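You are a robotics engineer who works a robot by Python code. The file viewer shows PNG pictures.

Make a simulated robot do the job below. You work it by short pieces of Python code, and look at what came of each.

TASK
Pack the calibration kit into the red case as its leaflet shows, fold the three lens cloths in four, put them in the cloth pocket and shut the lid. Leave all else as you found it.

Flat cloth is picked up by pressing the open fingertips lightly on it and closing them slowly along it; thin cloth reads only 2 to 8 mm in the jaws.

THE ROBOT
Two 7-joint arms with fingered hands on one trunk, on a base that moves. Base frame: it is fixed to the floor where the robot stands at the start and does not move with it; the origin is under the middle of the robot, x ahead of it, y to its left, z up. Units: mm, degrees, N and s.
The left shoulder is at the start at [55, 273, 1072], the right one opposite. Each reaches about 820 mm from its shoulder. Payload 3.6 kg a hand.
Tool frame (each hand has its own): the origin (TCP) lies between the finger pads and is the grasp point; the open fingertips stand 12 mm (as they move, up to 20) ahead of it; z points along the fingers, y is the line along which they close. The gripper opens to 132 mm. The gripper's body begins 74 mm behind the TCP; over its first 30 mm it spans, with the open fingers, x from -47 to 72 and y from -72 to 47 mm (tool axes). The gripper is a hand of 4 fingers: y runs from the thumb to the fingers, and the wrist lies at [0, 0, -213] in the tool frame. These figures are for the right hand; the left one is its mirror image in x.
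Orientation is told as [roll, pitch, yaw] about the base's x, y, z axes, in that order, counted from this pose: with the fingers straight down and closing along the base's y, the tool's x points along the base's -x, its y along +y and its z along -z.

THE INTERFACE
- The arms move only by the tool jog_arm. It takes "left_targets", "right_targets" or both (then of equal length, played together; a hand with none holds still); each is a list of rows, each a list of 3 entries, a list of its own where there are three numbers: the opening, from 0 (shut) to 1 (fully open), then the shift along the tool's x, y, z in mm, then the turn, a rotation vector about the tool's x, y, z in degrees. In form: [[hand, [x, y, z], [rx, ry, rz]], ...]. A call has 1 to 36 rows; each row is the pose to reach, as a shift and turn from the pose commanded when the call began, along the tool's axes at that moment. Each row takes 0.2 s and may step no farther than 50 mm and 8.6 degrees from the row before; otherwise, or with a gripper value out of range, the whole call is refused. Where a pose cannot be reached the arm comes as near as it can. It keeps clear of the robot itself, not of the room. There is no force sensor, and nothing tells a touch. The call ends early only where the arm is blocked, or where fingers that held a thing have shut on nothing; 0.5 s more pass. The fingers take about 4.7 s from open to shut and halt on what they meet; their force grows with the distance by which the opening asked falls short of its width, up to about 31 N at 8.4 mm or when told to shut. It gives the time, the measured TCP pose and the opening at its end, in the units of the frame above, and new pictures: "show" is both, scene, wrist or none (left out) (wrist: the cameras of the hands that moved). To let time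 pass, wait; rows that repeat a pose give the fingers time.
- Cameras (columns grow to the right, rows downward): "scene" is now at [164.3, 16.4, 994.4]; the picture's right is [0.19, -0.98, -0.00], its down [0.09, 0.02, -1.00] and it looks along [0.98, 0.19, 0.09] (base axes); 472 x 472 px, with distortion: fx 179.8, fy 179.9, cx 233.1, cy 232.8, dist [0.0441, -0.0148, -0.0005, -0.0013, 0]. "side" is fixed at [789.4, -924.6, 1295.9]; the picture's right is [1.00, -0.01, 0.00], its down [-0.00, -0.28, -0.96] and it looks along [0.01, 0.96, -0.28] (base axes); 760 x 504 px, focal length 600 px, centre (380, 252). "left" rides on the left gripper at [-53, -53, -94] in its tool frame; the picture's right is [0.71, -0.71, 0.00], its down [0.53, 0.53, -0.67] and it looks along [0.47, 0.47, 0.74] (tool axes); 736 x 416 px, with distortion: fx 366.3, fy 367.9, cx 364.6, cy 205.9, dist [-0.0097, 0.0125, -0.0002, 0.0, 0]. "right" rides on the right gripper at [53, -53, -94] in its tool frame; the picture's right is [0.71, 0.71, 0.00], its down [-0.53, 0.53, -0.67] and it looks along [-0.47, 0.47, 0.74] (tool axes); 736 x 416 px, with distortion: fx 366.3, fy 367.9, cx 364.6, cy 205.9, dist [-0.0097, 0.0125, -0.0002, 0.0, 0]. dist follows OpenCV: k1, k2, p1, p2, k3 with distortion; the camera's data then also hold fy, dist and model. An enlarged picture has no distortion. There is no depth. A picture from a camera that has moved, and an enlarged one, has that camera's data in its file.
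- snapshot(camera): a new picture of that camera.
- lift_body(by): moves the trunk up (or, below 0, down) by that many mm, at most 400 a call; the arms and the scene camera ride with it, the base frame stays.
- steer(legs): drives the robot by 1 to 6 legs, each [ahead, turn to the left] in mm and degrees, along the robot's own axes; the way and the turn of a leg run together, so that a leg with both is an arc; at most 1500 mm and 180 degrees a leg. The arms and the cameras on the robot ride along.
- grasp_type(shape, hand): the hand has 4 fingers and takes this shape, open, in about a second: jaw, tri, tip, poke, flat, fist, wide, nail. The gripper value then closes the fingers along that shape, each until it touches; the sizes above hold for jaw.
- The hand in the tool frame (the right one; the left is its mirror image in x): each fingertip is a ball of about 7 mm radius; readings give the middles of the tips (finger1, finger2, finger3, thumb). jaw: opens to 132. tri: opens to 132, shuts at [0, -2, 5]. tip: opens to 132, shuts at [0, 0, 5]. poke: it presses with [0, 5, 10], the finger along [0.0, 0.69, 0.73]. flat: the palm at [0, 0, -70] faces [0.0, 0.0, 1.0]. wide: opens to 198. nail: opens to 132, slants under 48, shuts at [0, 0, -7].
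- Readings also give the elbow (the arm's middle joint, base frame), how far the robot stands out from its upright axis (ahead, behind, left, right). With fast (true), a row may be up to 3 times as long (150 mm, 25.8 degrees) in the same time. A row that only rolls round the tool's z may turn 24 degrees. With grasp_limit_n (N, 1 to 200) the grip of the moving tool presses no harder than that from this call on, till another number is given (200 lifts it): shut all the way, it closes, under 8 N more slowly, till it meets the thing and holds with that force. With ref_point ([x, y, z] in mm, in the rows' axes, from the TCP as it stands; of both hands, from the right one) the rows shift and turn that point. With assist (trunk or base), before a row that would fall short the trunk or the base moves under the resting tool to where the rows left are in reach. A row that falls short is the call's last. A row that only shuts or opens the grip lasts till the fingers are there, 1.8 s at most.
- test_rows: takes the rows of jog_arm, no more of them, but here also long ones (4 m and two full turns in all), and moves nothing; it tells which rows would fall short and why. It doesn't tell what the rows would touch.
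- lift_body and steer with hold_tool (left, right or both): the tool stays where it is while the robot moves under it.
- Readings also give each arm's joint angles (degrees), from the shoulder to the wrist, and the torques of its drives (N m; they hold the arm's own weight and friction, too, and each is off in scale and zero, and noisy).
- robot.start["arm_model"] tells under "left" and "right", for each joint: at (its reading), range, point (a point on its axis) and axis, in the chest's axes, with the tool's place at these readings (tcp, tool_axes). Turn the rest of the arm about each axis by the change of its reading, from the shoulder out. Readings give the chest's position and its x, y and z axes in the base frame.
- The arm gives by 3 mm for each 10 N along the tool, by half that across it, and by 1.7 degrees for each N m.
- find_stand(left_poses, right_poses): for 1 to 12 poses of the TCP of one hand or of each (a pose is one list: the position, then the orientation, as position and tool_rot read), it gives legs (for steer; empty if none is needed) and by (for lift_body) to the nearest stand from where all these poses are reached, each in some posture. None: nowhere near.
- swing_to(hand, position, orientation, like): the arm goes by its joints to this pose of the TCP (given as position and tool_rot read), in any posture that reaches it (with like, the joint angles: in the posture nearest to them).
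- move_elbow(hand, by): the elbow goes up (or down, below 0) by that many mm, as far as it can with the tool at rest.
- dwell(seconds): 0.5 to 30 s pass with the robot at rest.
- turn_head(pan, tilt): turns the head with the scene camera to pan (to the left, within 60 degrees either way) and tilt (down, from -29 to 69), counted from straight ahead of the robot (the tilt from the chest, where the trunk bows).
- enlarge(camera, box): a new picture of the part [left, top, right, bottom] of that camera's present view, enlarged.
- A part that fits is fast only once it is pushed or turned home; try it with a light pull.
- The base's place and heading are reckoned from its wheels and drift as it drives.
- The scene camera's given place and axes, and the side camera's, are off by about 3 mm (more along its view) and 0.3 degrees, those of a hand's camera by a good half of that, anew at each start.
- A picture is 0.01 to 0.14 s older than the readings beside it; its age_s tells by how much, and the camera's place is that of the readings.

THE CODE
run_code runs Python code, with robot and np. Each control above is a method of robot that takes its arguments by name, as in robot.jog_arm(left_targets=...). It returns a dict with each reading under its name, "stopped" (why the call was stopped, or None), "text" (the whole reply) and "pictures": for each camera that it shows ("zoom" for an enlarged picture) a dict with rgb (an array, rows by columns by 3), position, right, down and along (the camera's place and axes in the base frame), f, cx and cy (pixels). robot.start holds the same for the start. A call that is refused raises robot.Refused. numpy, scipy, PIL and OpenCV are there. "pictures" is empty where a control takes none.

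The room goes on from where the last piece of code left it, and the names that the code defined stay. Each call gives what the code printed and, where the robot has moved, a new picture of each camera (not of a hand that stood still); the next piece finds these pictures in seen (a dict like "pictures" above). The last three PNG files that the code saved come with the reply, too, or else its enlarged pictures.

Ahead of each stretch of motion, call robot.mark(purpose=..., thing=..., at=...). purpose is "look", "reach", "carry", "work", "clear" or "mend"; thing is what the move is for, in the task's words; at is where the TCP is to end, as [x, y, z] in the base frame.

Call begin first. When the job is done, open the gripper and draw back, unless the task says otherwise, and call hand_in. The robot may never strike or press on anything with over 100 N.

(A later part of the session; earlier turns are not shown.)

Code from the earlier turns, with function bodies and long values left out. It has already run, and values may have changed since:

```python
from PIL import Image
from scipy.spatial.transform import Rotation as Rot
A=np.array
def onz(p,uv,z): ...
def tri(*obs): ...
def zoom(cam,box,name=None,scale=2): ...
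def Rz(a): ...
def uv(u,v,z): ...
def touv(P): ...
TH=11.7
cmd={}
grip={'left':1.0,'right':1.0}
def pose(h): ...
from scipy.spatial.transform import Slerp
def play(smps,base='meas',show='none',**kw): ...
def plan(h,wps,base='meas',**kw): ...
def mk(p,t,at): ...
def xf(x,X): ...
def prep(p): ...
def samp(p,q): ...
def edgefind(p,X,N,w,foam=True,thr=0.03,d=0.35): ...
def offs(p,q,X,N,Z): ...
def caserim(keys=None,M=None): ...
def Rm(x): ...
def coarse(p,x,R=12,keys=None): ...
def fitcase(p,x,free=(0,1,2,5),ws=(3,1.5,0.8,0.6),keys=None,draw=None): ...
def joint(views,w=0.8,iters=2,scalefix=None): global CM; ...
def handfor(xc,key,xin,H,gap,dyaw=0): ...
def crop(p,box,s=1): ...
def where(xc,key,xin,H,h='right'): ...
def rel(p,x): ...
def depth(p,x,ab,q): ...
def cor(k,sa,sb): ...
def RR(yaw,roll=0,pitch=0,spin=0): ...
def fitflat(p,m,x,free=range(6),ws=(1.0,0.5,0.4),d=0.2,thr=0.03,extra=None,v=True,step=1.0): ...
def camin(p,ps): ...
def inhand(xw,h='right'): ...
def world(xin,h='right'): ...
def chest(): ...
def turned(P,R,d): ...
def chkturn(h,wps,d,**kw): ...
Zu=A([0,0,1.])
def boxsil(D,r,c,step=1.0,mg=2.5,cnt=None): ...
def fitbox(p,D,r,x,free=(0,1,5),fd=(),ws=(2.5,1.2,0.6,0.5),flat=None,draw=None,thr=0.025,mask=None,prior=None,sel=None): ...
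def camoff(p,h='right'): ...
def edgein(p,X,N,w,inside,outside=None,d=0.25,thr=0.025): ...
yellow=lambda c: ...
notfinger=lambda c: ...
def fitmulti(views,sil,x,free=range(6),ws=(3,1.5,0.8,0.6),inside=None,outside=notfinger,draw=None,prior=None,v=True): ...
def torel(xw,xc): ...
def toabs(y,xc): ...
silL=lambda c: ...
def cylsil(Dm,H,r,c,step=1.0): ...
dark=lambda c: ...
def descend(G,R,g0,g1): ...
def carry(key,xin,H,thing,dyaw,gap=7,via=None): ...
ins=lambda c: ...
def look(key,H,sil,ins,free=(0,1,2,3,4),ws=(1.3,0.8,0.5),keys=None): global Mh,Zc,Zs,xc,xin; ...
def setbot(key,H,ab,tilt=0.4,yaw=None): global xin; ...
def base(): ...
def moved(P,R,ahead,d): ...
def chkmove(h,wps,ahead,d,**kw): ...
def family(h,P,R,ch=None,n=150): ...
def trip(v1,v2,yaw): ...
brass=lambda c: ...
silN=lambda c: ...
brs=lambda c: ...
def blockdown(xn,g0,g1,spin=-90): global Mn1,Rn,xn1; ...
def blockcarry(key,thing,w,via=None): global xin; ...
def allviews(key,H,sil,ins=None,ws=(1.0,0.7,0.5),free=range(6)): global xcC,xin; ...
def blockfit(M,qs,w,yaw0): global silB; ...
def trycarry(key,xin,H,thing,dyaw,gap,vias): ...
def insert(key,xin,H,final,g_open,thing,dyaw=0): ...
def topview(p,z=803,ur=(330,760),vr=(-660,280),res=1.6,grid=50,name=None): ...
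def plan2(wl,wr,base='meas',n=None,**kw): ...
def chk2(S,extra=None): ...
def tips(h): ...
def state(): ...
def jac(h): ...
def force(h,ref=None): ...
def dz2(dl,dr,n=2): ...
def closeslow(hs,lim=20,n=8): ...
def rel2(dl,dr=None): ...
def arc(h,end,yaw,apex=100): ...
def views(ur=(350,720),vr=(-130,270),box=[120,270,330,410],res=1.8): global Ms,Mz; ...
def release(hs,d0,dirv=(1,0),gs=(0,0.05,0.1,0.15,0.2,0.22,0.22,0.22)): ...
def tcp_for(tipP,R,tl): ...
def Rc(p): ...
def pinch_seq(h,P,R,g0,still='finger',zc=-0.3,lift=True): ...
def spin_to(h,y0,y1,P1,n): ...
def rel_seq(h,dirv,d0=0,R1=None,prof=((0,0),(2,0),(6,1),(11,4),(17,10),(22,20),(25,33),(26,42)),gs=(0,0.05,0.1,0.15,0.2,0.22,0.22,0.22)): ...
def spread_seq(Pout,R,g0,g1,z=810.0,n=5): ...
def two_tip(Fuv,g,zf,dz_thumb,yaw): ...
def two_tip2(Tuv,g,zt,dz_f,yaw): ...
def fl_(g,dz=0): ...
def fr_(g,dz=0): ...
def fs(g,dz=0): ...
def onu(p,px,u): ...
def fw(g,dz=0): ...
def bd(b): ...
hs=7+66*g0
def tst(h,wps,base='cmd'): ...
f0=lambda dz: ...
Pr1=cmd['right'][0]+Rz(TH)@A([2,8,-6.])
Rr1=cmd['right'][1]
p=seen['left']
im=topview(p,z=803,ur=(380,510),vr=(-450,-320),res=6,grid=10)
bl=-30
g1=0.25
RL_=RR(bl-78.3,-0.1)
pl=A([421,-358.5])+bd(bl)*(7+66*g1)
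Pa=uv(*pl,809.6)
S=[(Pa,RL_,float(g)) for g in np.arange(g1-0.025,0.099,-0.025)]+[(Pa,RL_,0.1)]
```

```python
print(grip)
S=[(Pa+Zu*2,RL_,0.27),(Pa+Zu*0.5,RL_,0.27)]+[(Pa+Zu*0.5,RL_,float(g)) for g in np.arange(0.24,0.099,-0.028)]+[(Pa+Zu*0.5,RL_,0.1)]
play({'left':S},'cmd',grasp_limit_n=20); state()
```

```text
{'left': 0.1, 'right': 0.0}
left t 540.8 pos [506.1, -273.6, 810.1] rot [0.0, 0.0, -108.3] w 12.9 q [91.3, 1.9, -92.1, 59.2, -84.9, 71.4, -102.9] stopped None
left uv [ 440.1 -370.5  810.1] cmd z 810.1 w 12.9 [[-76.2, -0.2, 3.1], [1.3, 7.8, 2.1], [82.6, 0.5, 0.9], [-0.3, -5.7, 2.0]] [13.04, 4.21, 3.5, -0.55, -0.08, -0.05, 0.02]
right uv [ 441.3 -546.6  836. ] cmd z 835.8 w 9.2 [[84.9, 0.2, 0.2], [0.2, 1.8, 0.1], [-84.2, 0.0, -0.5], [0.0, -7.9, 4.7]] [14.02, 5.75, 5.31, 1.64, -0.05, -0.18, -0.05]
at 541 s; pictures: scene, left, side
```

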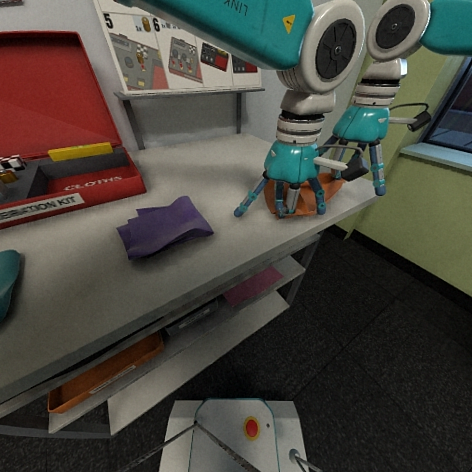

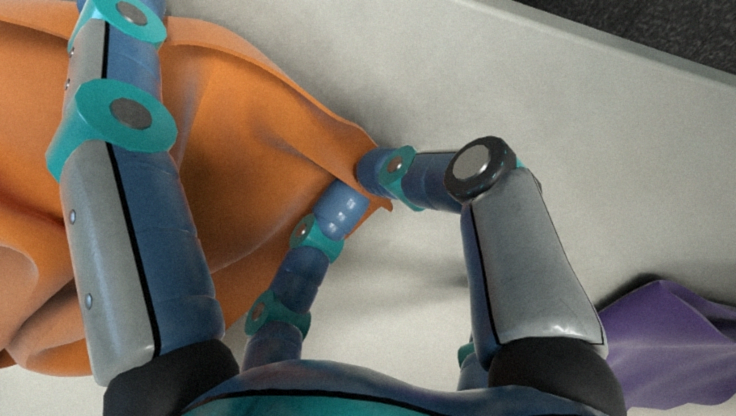

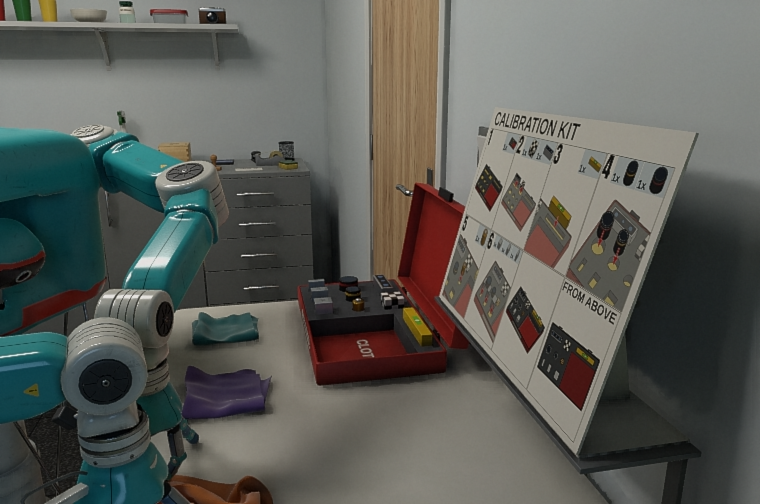

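```python
wl=[(uv(441,-369,830),None,0),(uv(462,-352,915),RR(-98),0),(uv(525,-338,1015),RR(-86,6),0),(uv(590,-335,1048),RR(-83,12),0)]
wr=[(uv(443,-546,850),None,0),(uv(462,-535,935),RR(-22),0),(uv(525,-526,1035),RR(-56,6),0),(uv(588,-524,1068),RR(-68,12),0)]
def both(wl,wr,ns,base='cmd',blend=True):
    """time-synchronised spline through paired waypoints; ns = rows per leg"""
    from scipy.interpolate import PchipInterpolator
    out={}
    for h,w in (('left',wl),('right',wr)):
        P,R=(cmd[h] if base=='cmd' else pose(h)); K=[(P,R,grip[h])]
        for p_,R_,g_ in w: K.append((K[-1][0] if p_ is None else A(p_,float),K[-1][1] if R_ is None else R_,K[-1][2] if g_ is None else g_))
        T=np.r_[0,np.cumsum(ns)]; f=PchipInterpolator(T,A([k[0] for k in K])); sl=Slerp(T,Rot.from_matrix([k[1] for k in K]))
        out[h]=[(f(t),sl(t).as_matrix(),float(np.interp(t,T,[k[2] for k in K]))) for t in range(1,T[-1]+1)]
    return out
S=both(wl,wr,[3,5,5,4])
if chk2(S):
    mk('work','orange lens cloth',wr[-1][0])
    play(S,'cmd'); state()
    zo=zoom('scene',[200,20,380,200],'a.png',2)
```

```text
['every row is in reach']
left t 545.0 pos [644.8, -208.4, 1046.2] rot [12.2, 0.0, -82.9] w 10.1 q [110.1, 22.5, -85.6, 62.3, -80.1, 88.4, -90.6] stopped None
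right t 545.0 pos [682.1, -394.1, 1067.6] rot [11.8, -0.2, -67.9] w 9.5 q [97.4, 22.8, -51.2, 31.5, 77.4, -95.7, -15.5] stopped None
left uv [ 589.1 -334.8 1046.2] cmd z 1048.0 w 10.1 [[-76.4, 0.4, 4.1], [0.3, 6.9, 2.3], [75.5, -0.1, 4.2], [-0.2, -6.0, 4.0]] [15.85, 6.05, 4.98, -1.94, -0.14, -0.05, 0.06]
right uv [ 588.  -524.2 1067.6] cmd z 1068.0 w 9.5 [[84.9, 0.2, 0.2], [0.2, 1.8, 0.1], [-84.2, 0.0, -0.5], [0.0, -7.9, 4.7]] [16.25, 6.11, 2.9, 2.31, -0.05, 0.04, 0.0]
at 545 s; pictures: scene, right, left, side, a.png
```

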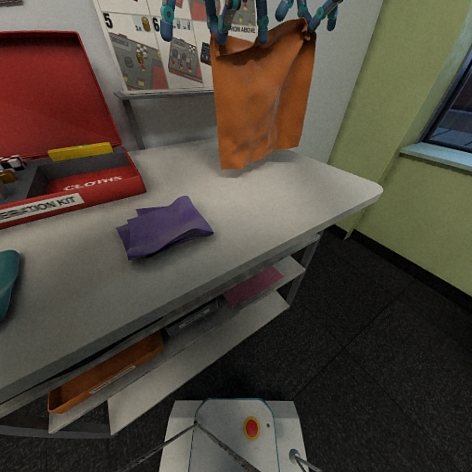

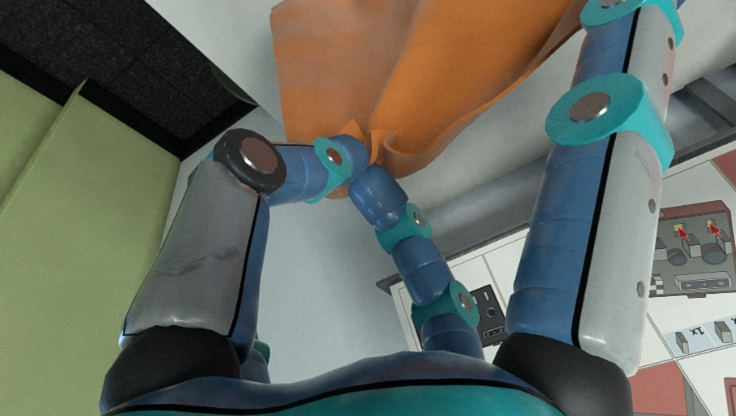

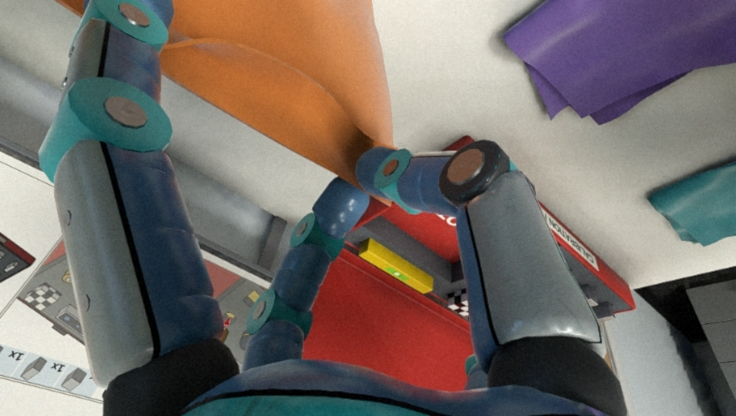

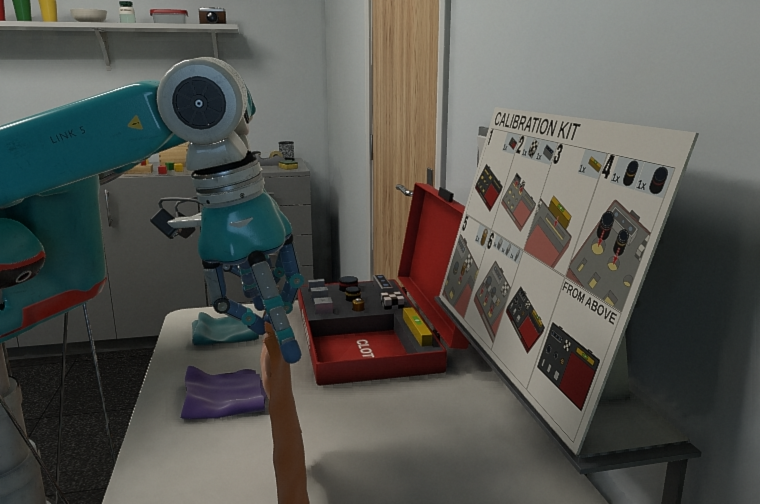

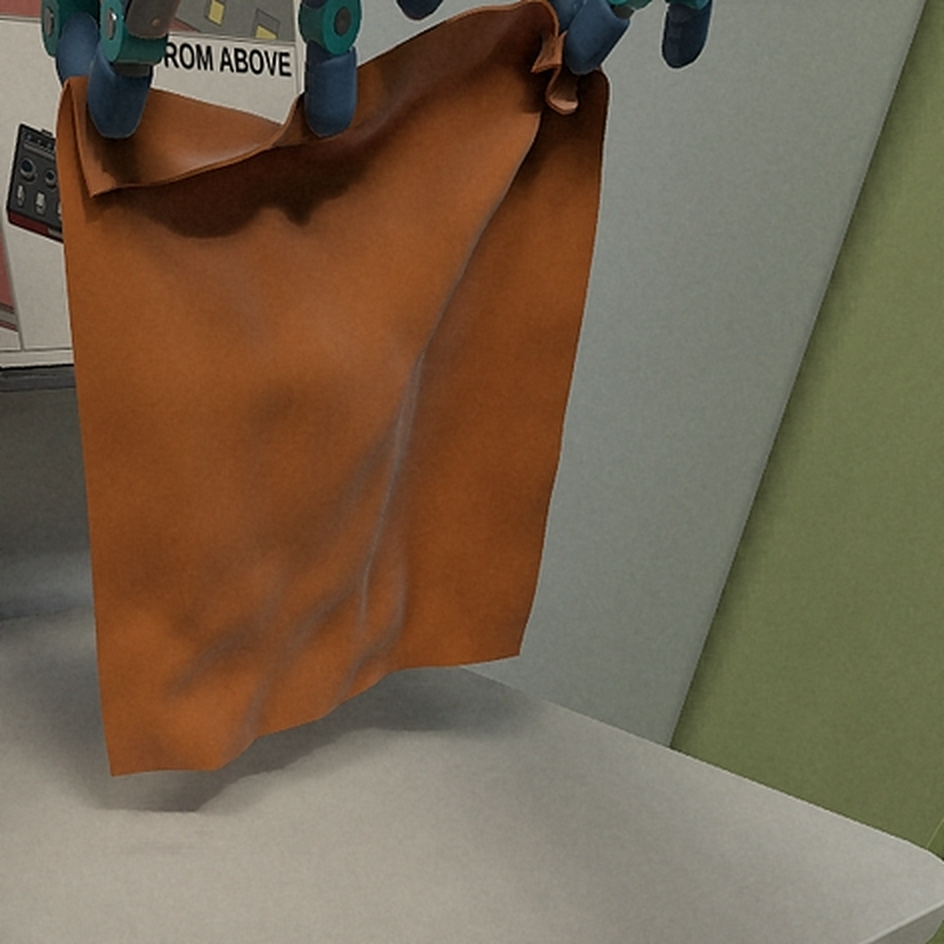

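```python
for px in ((112,776),(520,655),(390,672),(65,85),(605,75),(95,195),(565,110),(533,72)):
    print(px,[onu(zo,px,u_).round(0) for u_ in (585,600)])
zs=zoom('side',[220,290,360,504],'b.png',1.4)
print(tri((zo,(112,776)),(seen['left'],(373,3)))) 
```

```text
(112, 776) [array([ 585., -330.,  849.]), array([ 600., -338.,  842.])]
(520, 655) [array([ 585., -567.,  857.]), array([ 600., -586.,  850.])]
(390, 672) [array([ 585., -478.,  864.]), array([ 600., -493.,  858.])]
(65, 85) [array([ 585., -325., 1043.]), array([ 600., -333., 1045.])]
(605, 75) [array([ 585., -542., 1055.]), array([ 600., -559., 1057.])]
(95, 195) [array([ 585., -333., 1022.]), array([ 600., -342., 1022.])]
(565, 110) [array([ 585., -525., 1046.]), array([ 600., -541., 1048.])]
(533, 72) [array([ 585., -505., 1054.]), array([ 600., -521., 1056.])]
(array([ 679.2, -209.6,  835.8]), [np.float64(7.3), np.float64(7.3)])
at 547 s; pictures: b.png
```

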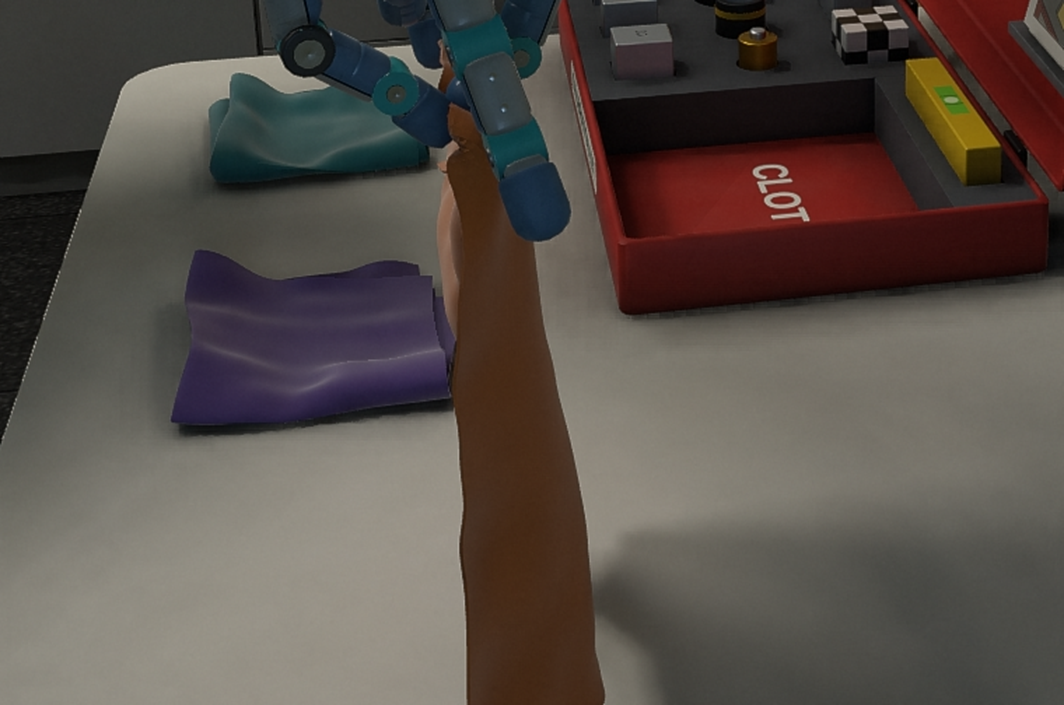

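```python
pp=[(582,1032),(546,1013),(488,973),(440,923),(416,884)]
rl=[10,6,2,0,0]
wl=[(uv(u_,-335,z_),RR(-82,r_),0) for (u_,z_),r_ in zip(pp,rl)]
wr=[(uv(u_-d_,-527,z_+13),RR(-70,r_),0) for (u_,z_),r_,d_ in zip(pp,rl,(0,0,2,4,6))]
S=both(wl,wr,[2,2,3,3,3])
if chk2(S):
    mk('work','orange lens cloth',wr[-1][0])
    play(S,'cmd'); state()
    views(ur=(350,680),vr=(-660,-240),box=[100,380,330,504])
```

```text
['every row is in reach']
left t 550.0 pos [473.9, -243.7, 881.4] rot [0.1, 0.0, -81.9] w 10.1 q [99.8, 11.6, -90.6, 79.7, -80.9, 73.0, -65.0] stopped None
right t 550.0 pos [507.9, -432.6, 896.7] rot [0.0, 0.1, -70.0] w 9.2 q [66.2, 48.9, -55.1, 91.9, 78.7, -96.4, 11.5] stopped None
left uv [ 414.6 -334.7  881.4] cmd z 884.0 w 10.1 [[-76.4, 0.4, 4.1], [0.3, 6.9, 2.3], [75.5, -0.1, 4.2], [-0.2, -6.0, 4.0]] [14.3, 5.57, 5.65, -0.67, 0.03, -0.03, 0.01]
right uv [ 409.6 -526.6  896.7] cmd z 897.0 w 9.2 [[84.9, 0.2, 0.2], [0.2, 1.8, 0.1], [-84.2, 0.0, -0.5], [0.0, -7.9, 4.7]] [13.62, 5.56, 5.99, 1.56, -0.01, -0.29, -0.09]
at 550 s; pictures: scene, right, left, side, b.png, a.png
```

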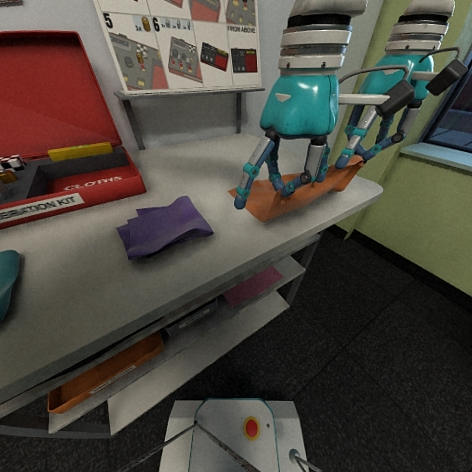

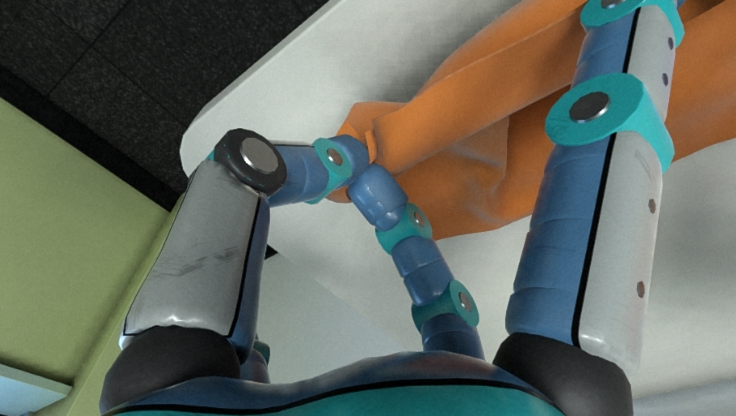

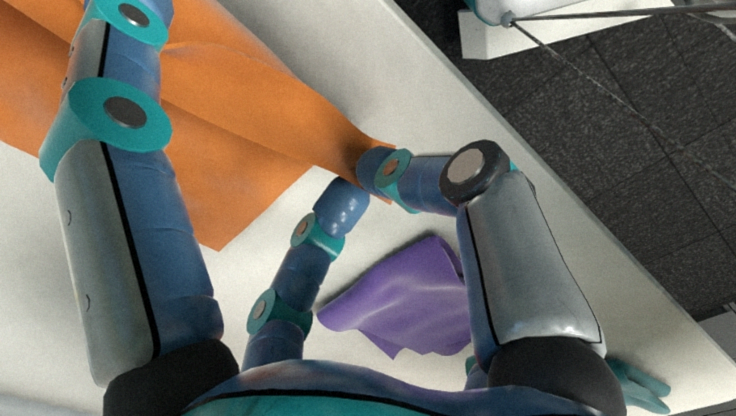

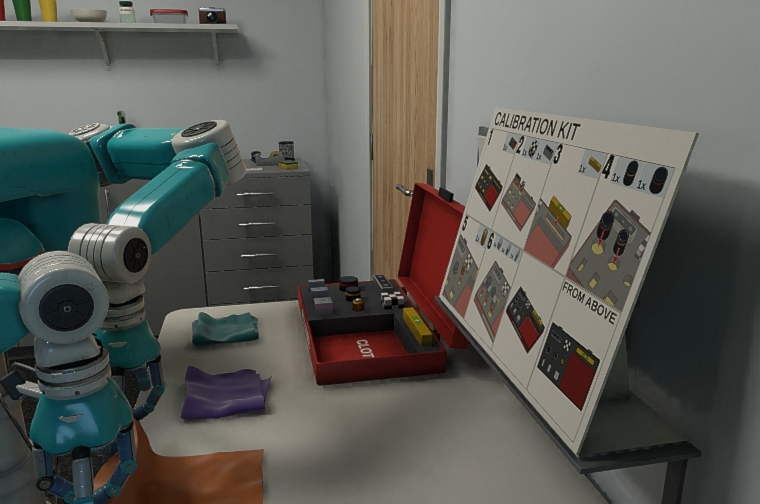

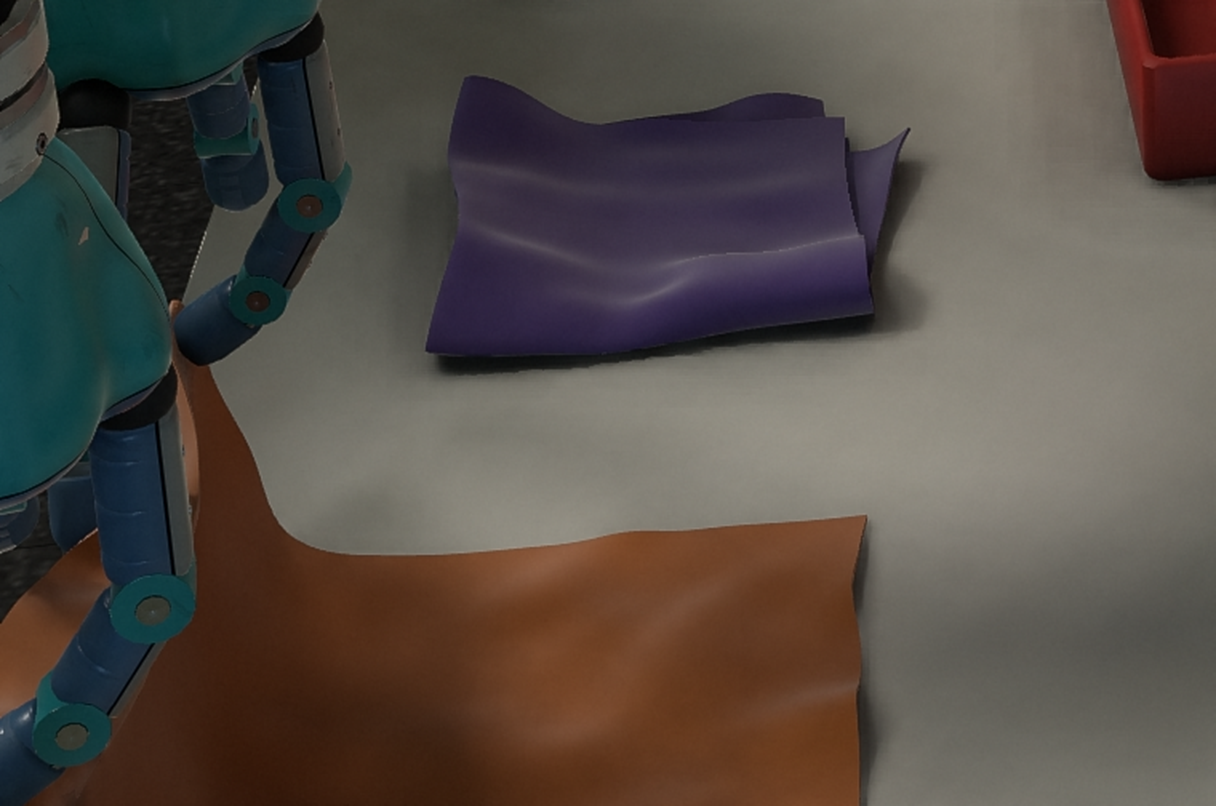

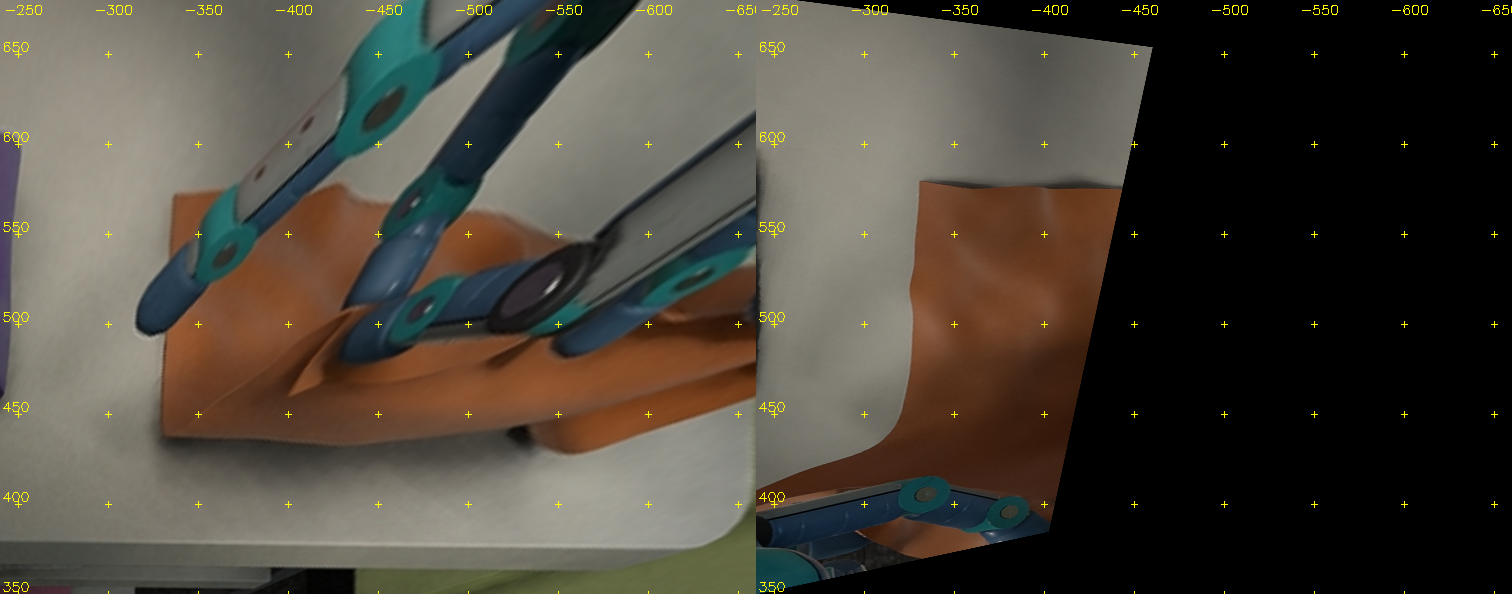

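```python
print(touv(onz(seen['left'],(219,251),803)),touv(onz(seen['left'],(310,168),803)),touv(onz(seen['left'],(30,152),803)))
for px in ((432,236),(470,235),(530,214),(675,158),(735,138)): print(touv(onz(seen['right'],px,803)))
im=np.hstack([topview(robot.snapshot(camera='left')['pictures']['left'],ur=(380,640),vr=(-470,-290),res=3,grid=20),topview(robot.snapshot(camera='right')['pictures']['right'],ur=(380,640),vr=(-640,-400),res=3,grid=20)]); Image.fromarray(im).save('a.png')
zr=zoom('right',[260,40,580,280],'b.png',1.3)
```

```text
[ 576.18 -332.56  803.  ] [ 474.15 -326.24  803.  ] [ 568.6  -450.14  803.  ]
[ 539.21 -559.04  803.  ]
[ 555.22 -535.87  803.  ]
[ 561.12 -492.49  803.  ]
[ 568.46 -403.87  803.  ]
[ 573.31 -373.99  803.  ]
at 550 s; pictures: a.png, b.png
```

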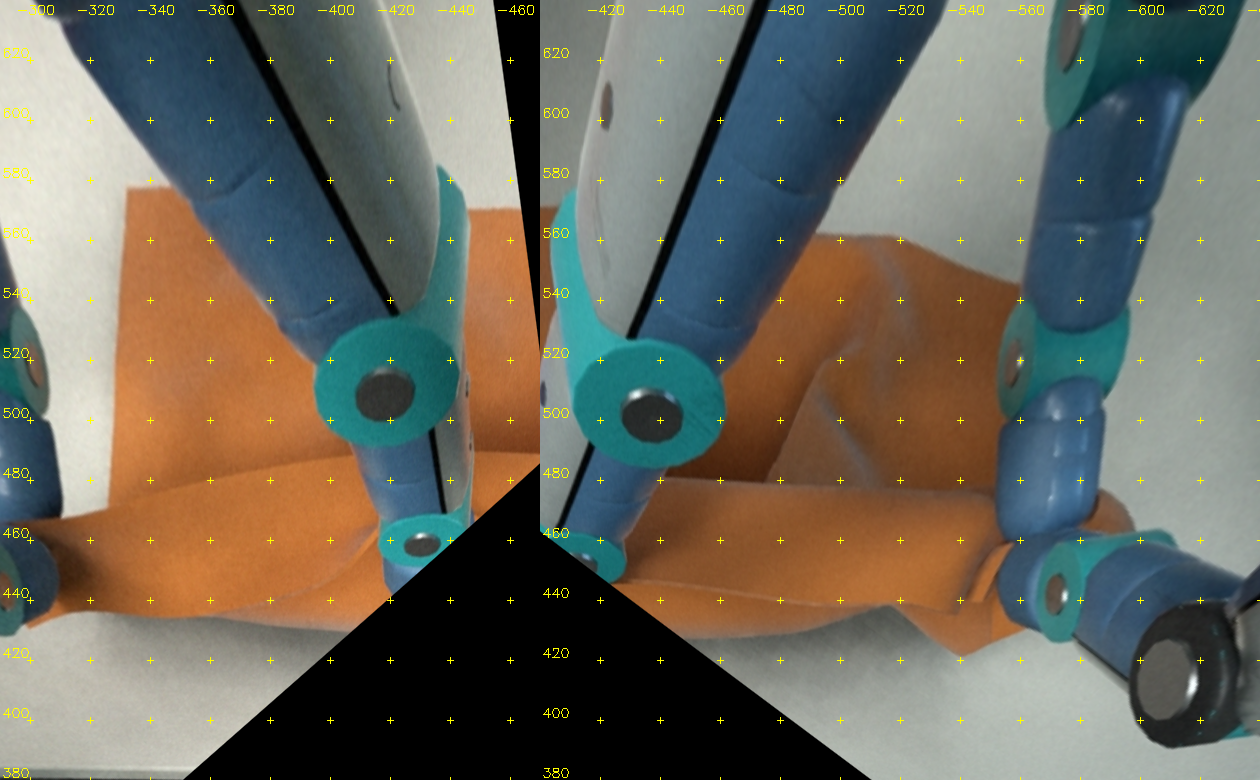

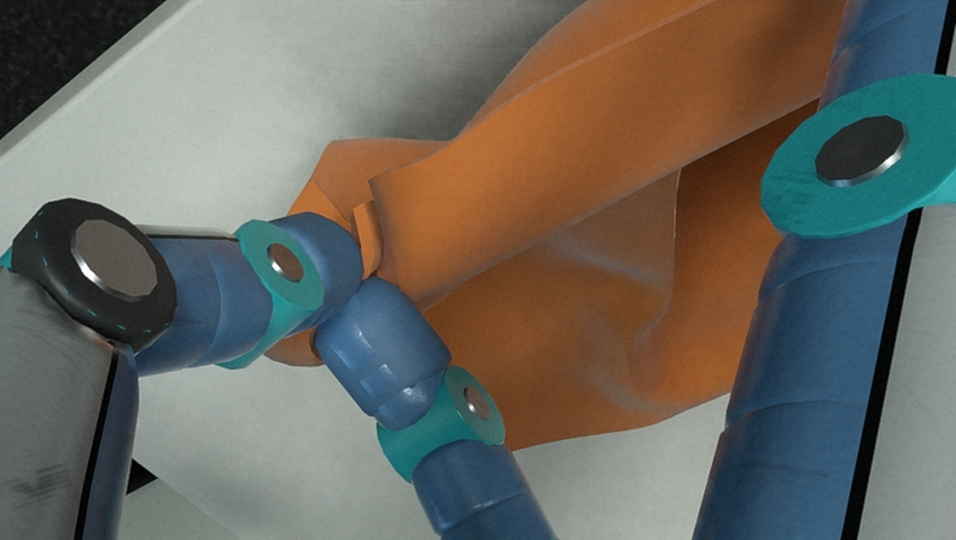

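```python
wl=[(uv(440,-336,885),RR(-80),0),(uv(472,-339,881),RR(-78),0),(uv(504,-342,863),RR(-75),0),(uv(527,-344,838),RR(-73),0),(uv(533,-344.5,824),RR(-73),0)]
wr=[(uv(433,-530,895),RR(-76),0),(uv(463,-533,887),RR(-85),0),(uv(495,-537,866),RR(-94),0),(uv(518,-539,840),RR(-101),0),(uv(524,-540,823),RR(-103),0)]
S=both(wl,wr,[2,2,2,2,2])
if chk2(S):
    mk('work','orange lens cloth',wr[-1][0])
    play(S,'cmd'); state()
    views(ur=(350,680),vr=(-660,-240),box=[100,380,330,504]); zo=zoom('scene',[220,130,370,240],'c0.png',2)
```

```text
['every row is in reach']
left t 552.8 pos [591.0, -229.0, 822.1] rot [0.0, -0.1, -72.9] w 10.1 q [90.8, 11.3, -93.2, 57.9, -81.6, 71.2, -78.7] stopped None
right t 552.8 pos [622.7, -422.5, 822.5] rot [0.1, 0.0, -102.9] w 9.0 q [72.6, 23.9, -57.9, 45.5, 70.0, -86.7, 24.1] stopped None
left uv [ 532.3 -344.1  822.1] cmd z 824.0 w 10.1 [[-76.4, 0.4, 4.1], [0.3, 6.9, 2.3], [75.5, -0.1, 4.2], [-0.2, -6.0, 4.0]] [15.48, 4.0, 4.45, -0.59, 0.01, 0.06, 0.09]
right uv [ 524.1 -540.   822.5] cmd z 823.0 w 9.0 [[84.9, 0.2, 0.2], [0.2, 1.8, 0.1], [-84.2, 0.0, -0.5], [0.0, -7.9, 4.7]] [16.36, 5.24, 3.73, 1.28, -0.12, -0.24, -0.11]
at 553 s; pictures: scene, right, left, side, b.png, a.png, c0.png
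```

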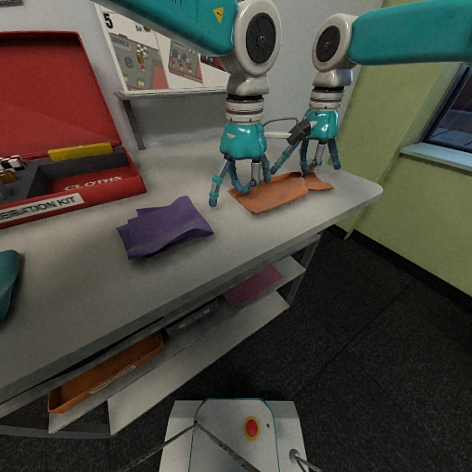

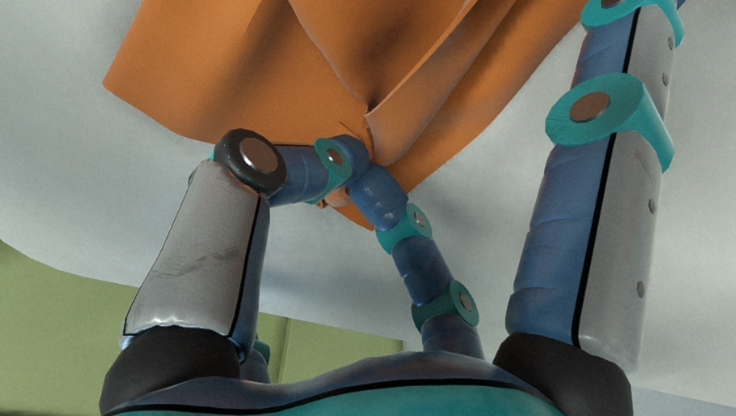

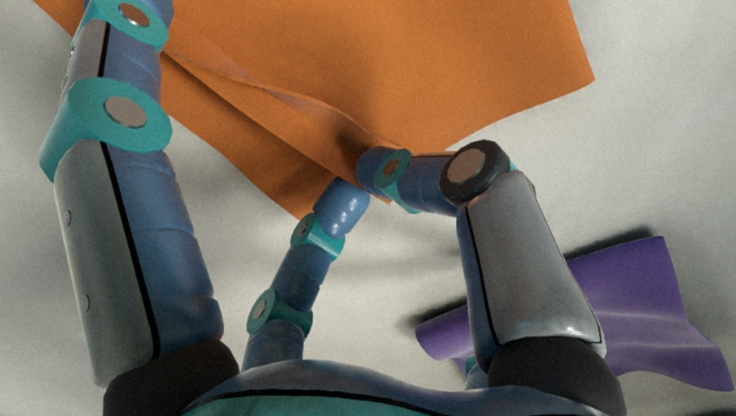

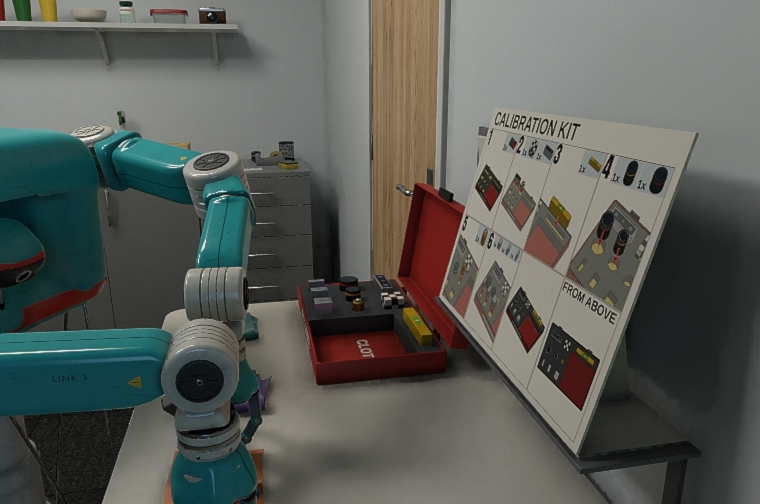

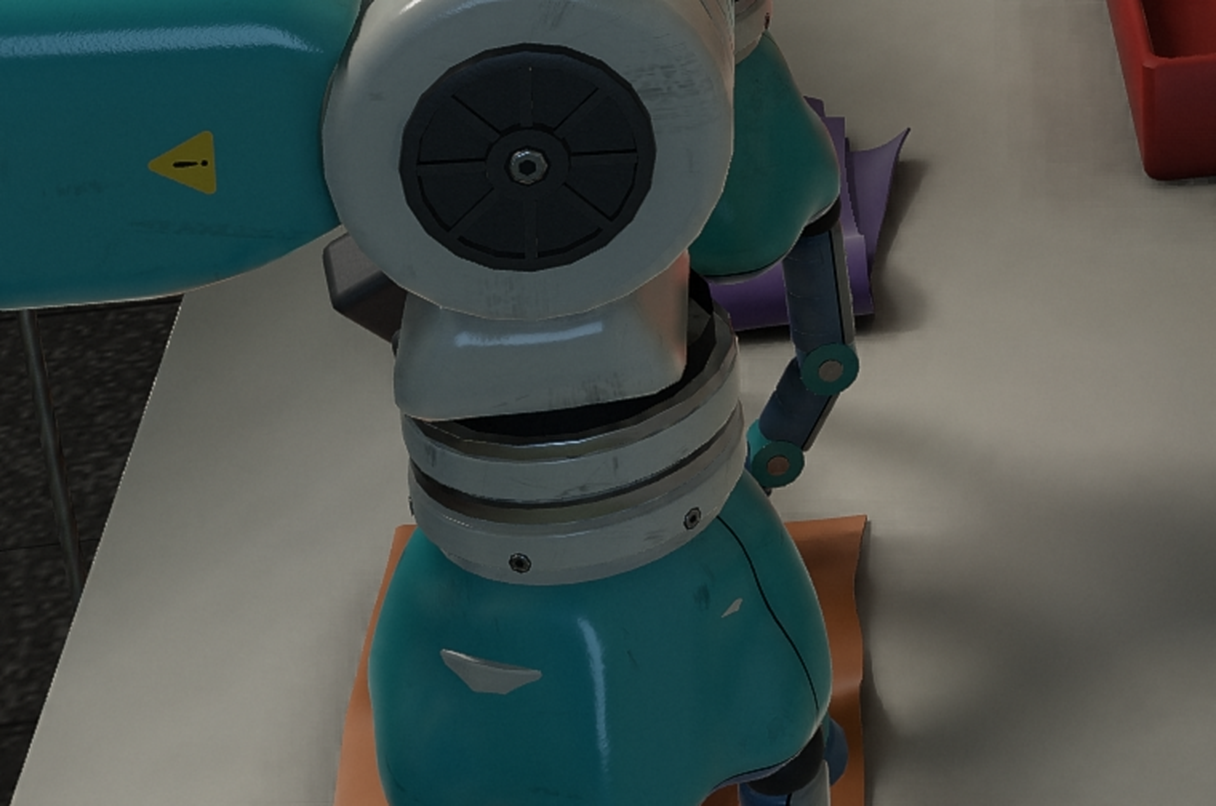

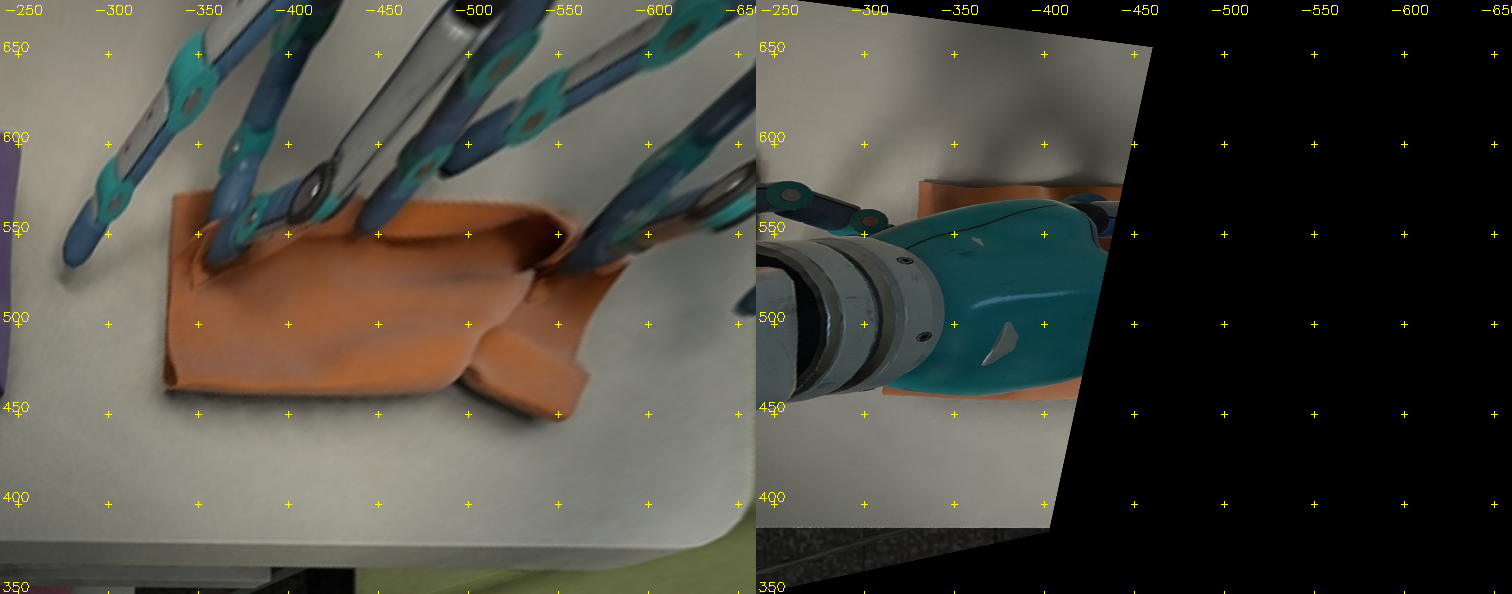

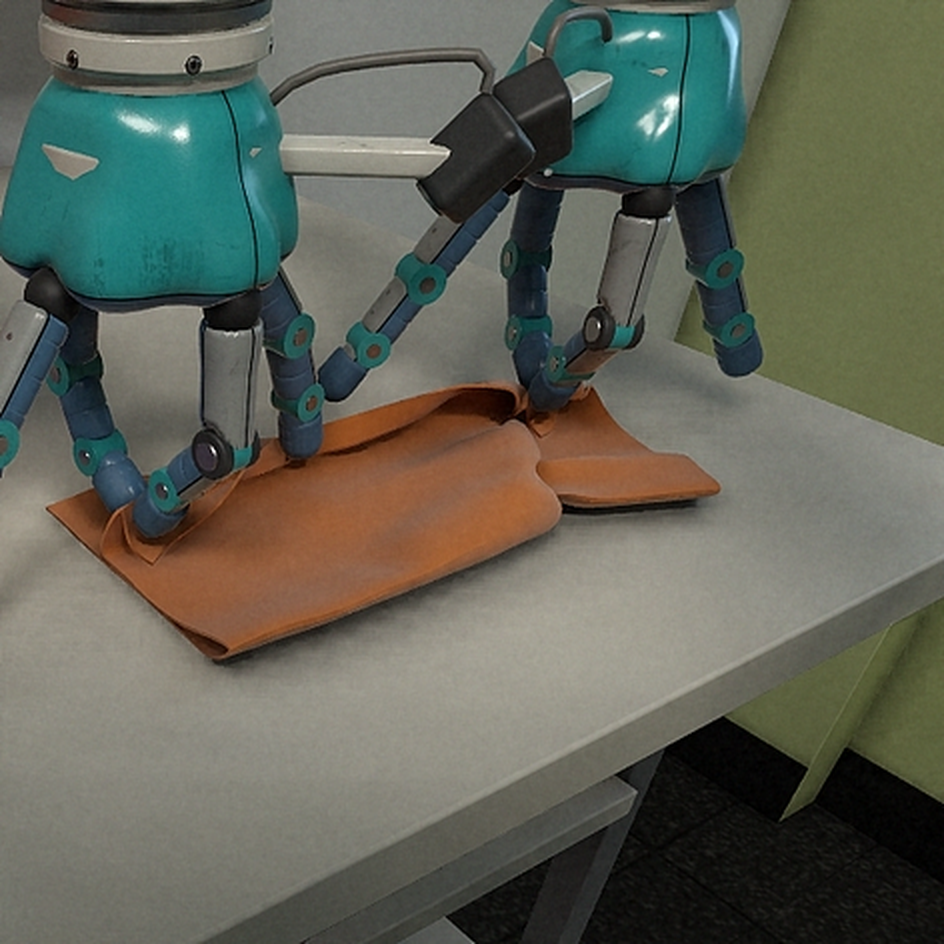

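```python
S={'left':rel_seq('left',(1,0),-3),'right':rel_seq('right',tuple(bd(-45)),0)}
if chk2(S):
    mk('clear','orange lens cloth',S['right'][-1][0])
    play(S,'cmd'); state()
    views(ur=(350,680),vr=(-660,-240),box=[100,380,330,504]); zo=zoom('scene',[220,130,370,240],'c0.png',2)
```

```text
['every row is in reach']
left t 554.8 pos [614.1, -224.5, 864.4] rot [-0.1, -0.2, -72.8] w 28.8 q [93.8, 13.8, -90.8, 56.4, -79.2, 75.2, -82.4] stopped None
right t 554.8 pos [644.9, -436.4, 865.3] rot [0.1, 0.0, -102.9] w 28.0 q [79.7, 20.2, -56.1, 31.7, 71.0, -88.6, 16.1] stopped None
left uv [ 555.8 -344.4  864.4] cmd z 866.0 w 28.8 [[-95.9, -0.4, -9.1], [0.6, 21.3, 5.7], [95.9, 0.0, -9.2], [-0.2, -21.5, 5.1]] [16.02, 4.08, 4.83, -1.46, 0.05, 0.04, -0.05]
right uv [ 543.  -558.1  865.3] cmd z 865.0 w 28.0 [[95.7, 0.0, -8.4], [0.4, 21.0, 5.1], [-95.2, -0.6, -8.3], [-0.1, -21.2, 5.9]] [16.43, 5.34, 2.72, 2.09, -0.11, -0.14, -0.1]
at 555 s; pictures: scene, right, left, side, b.png, a.png, c0.png
```

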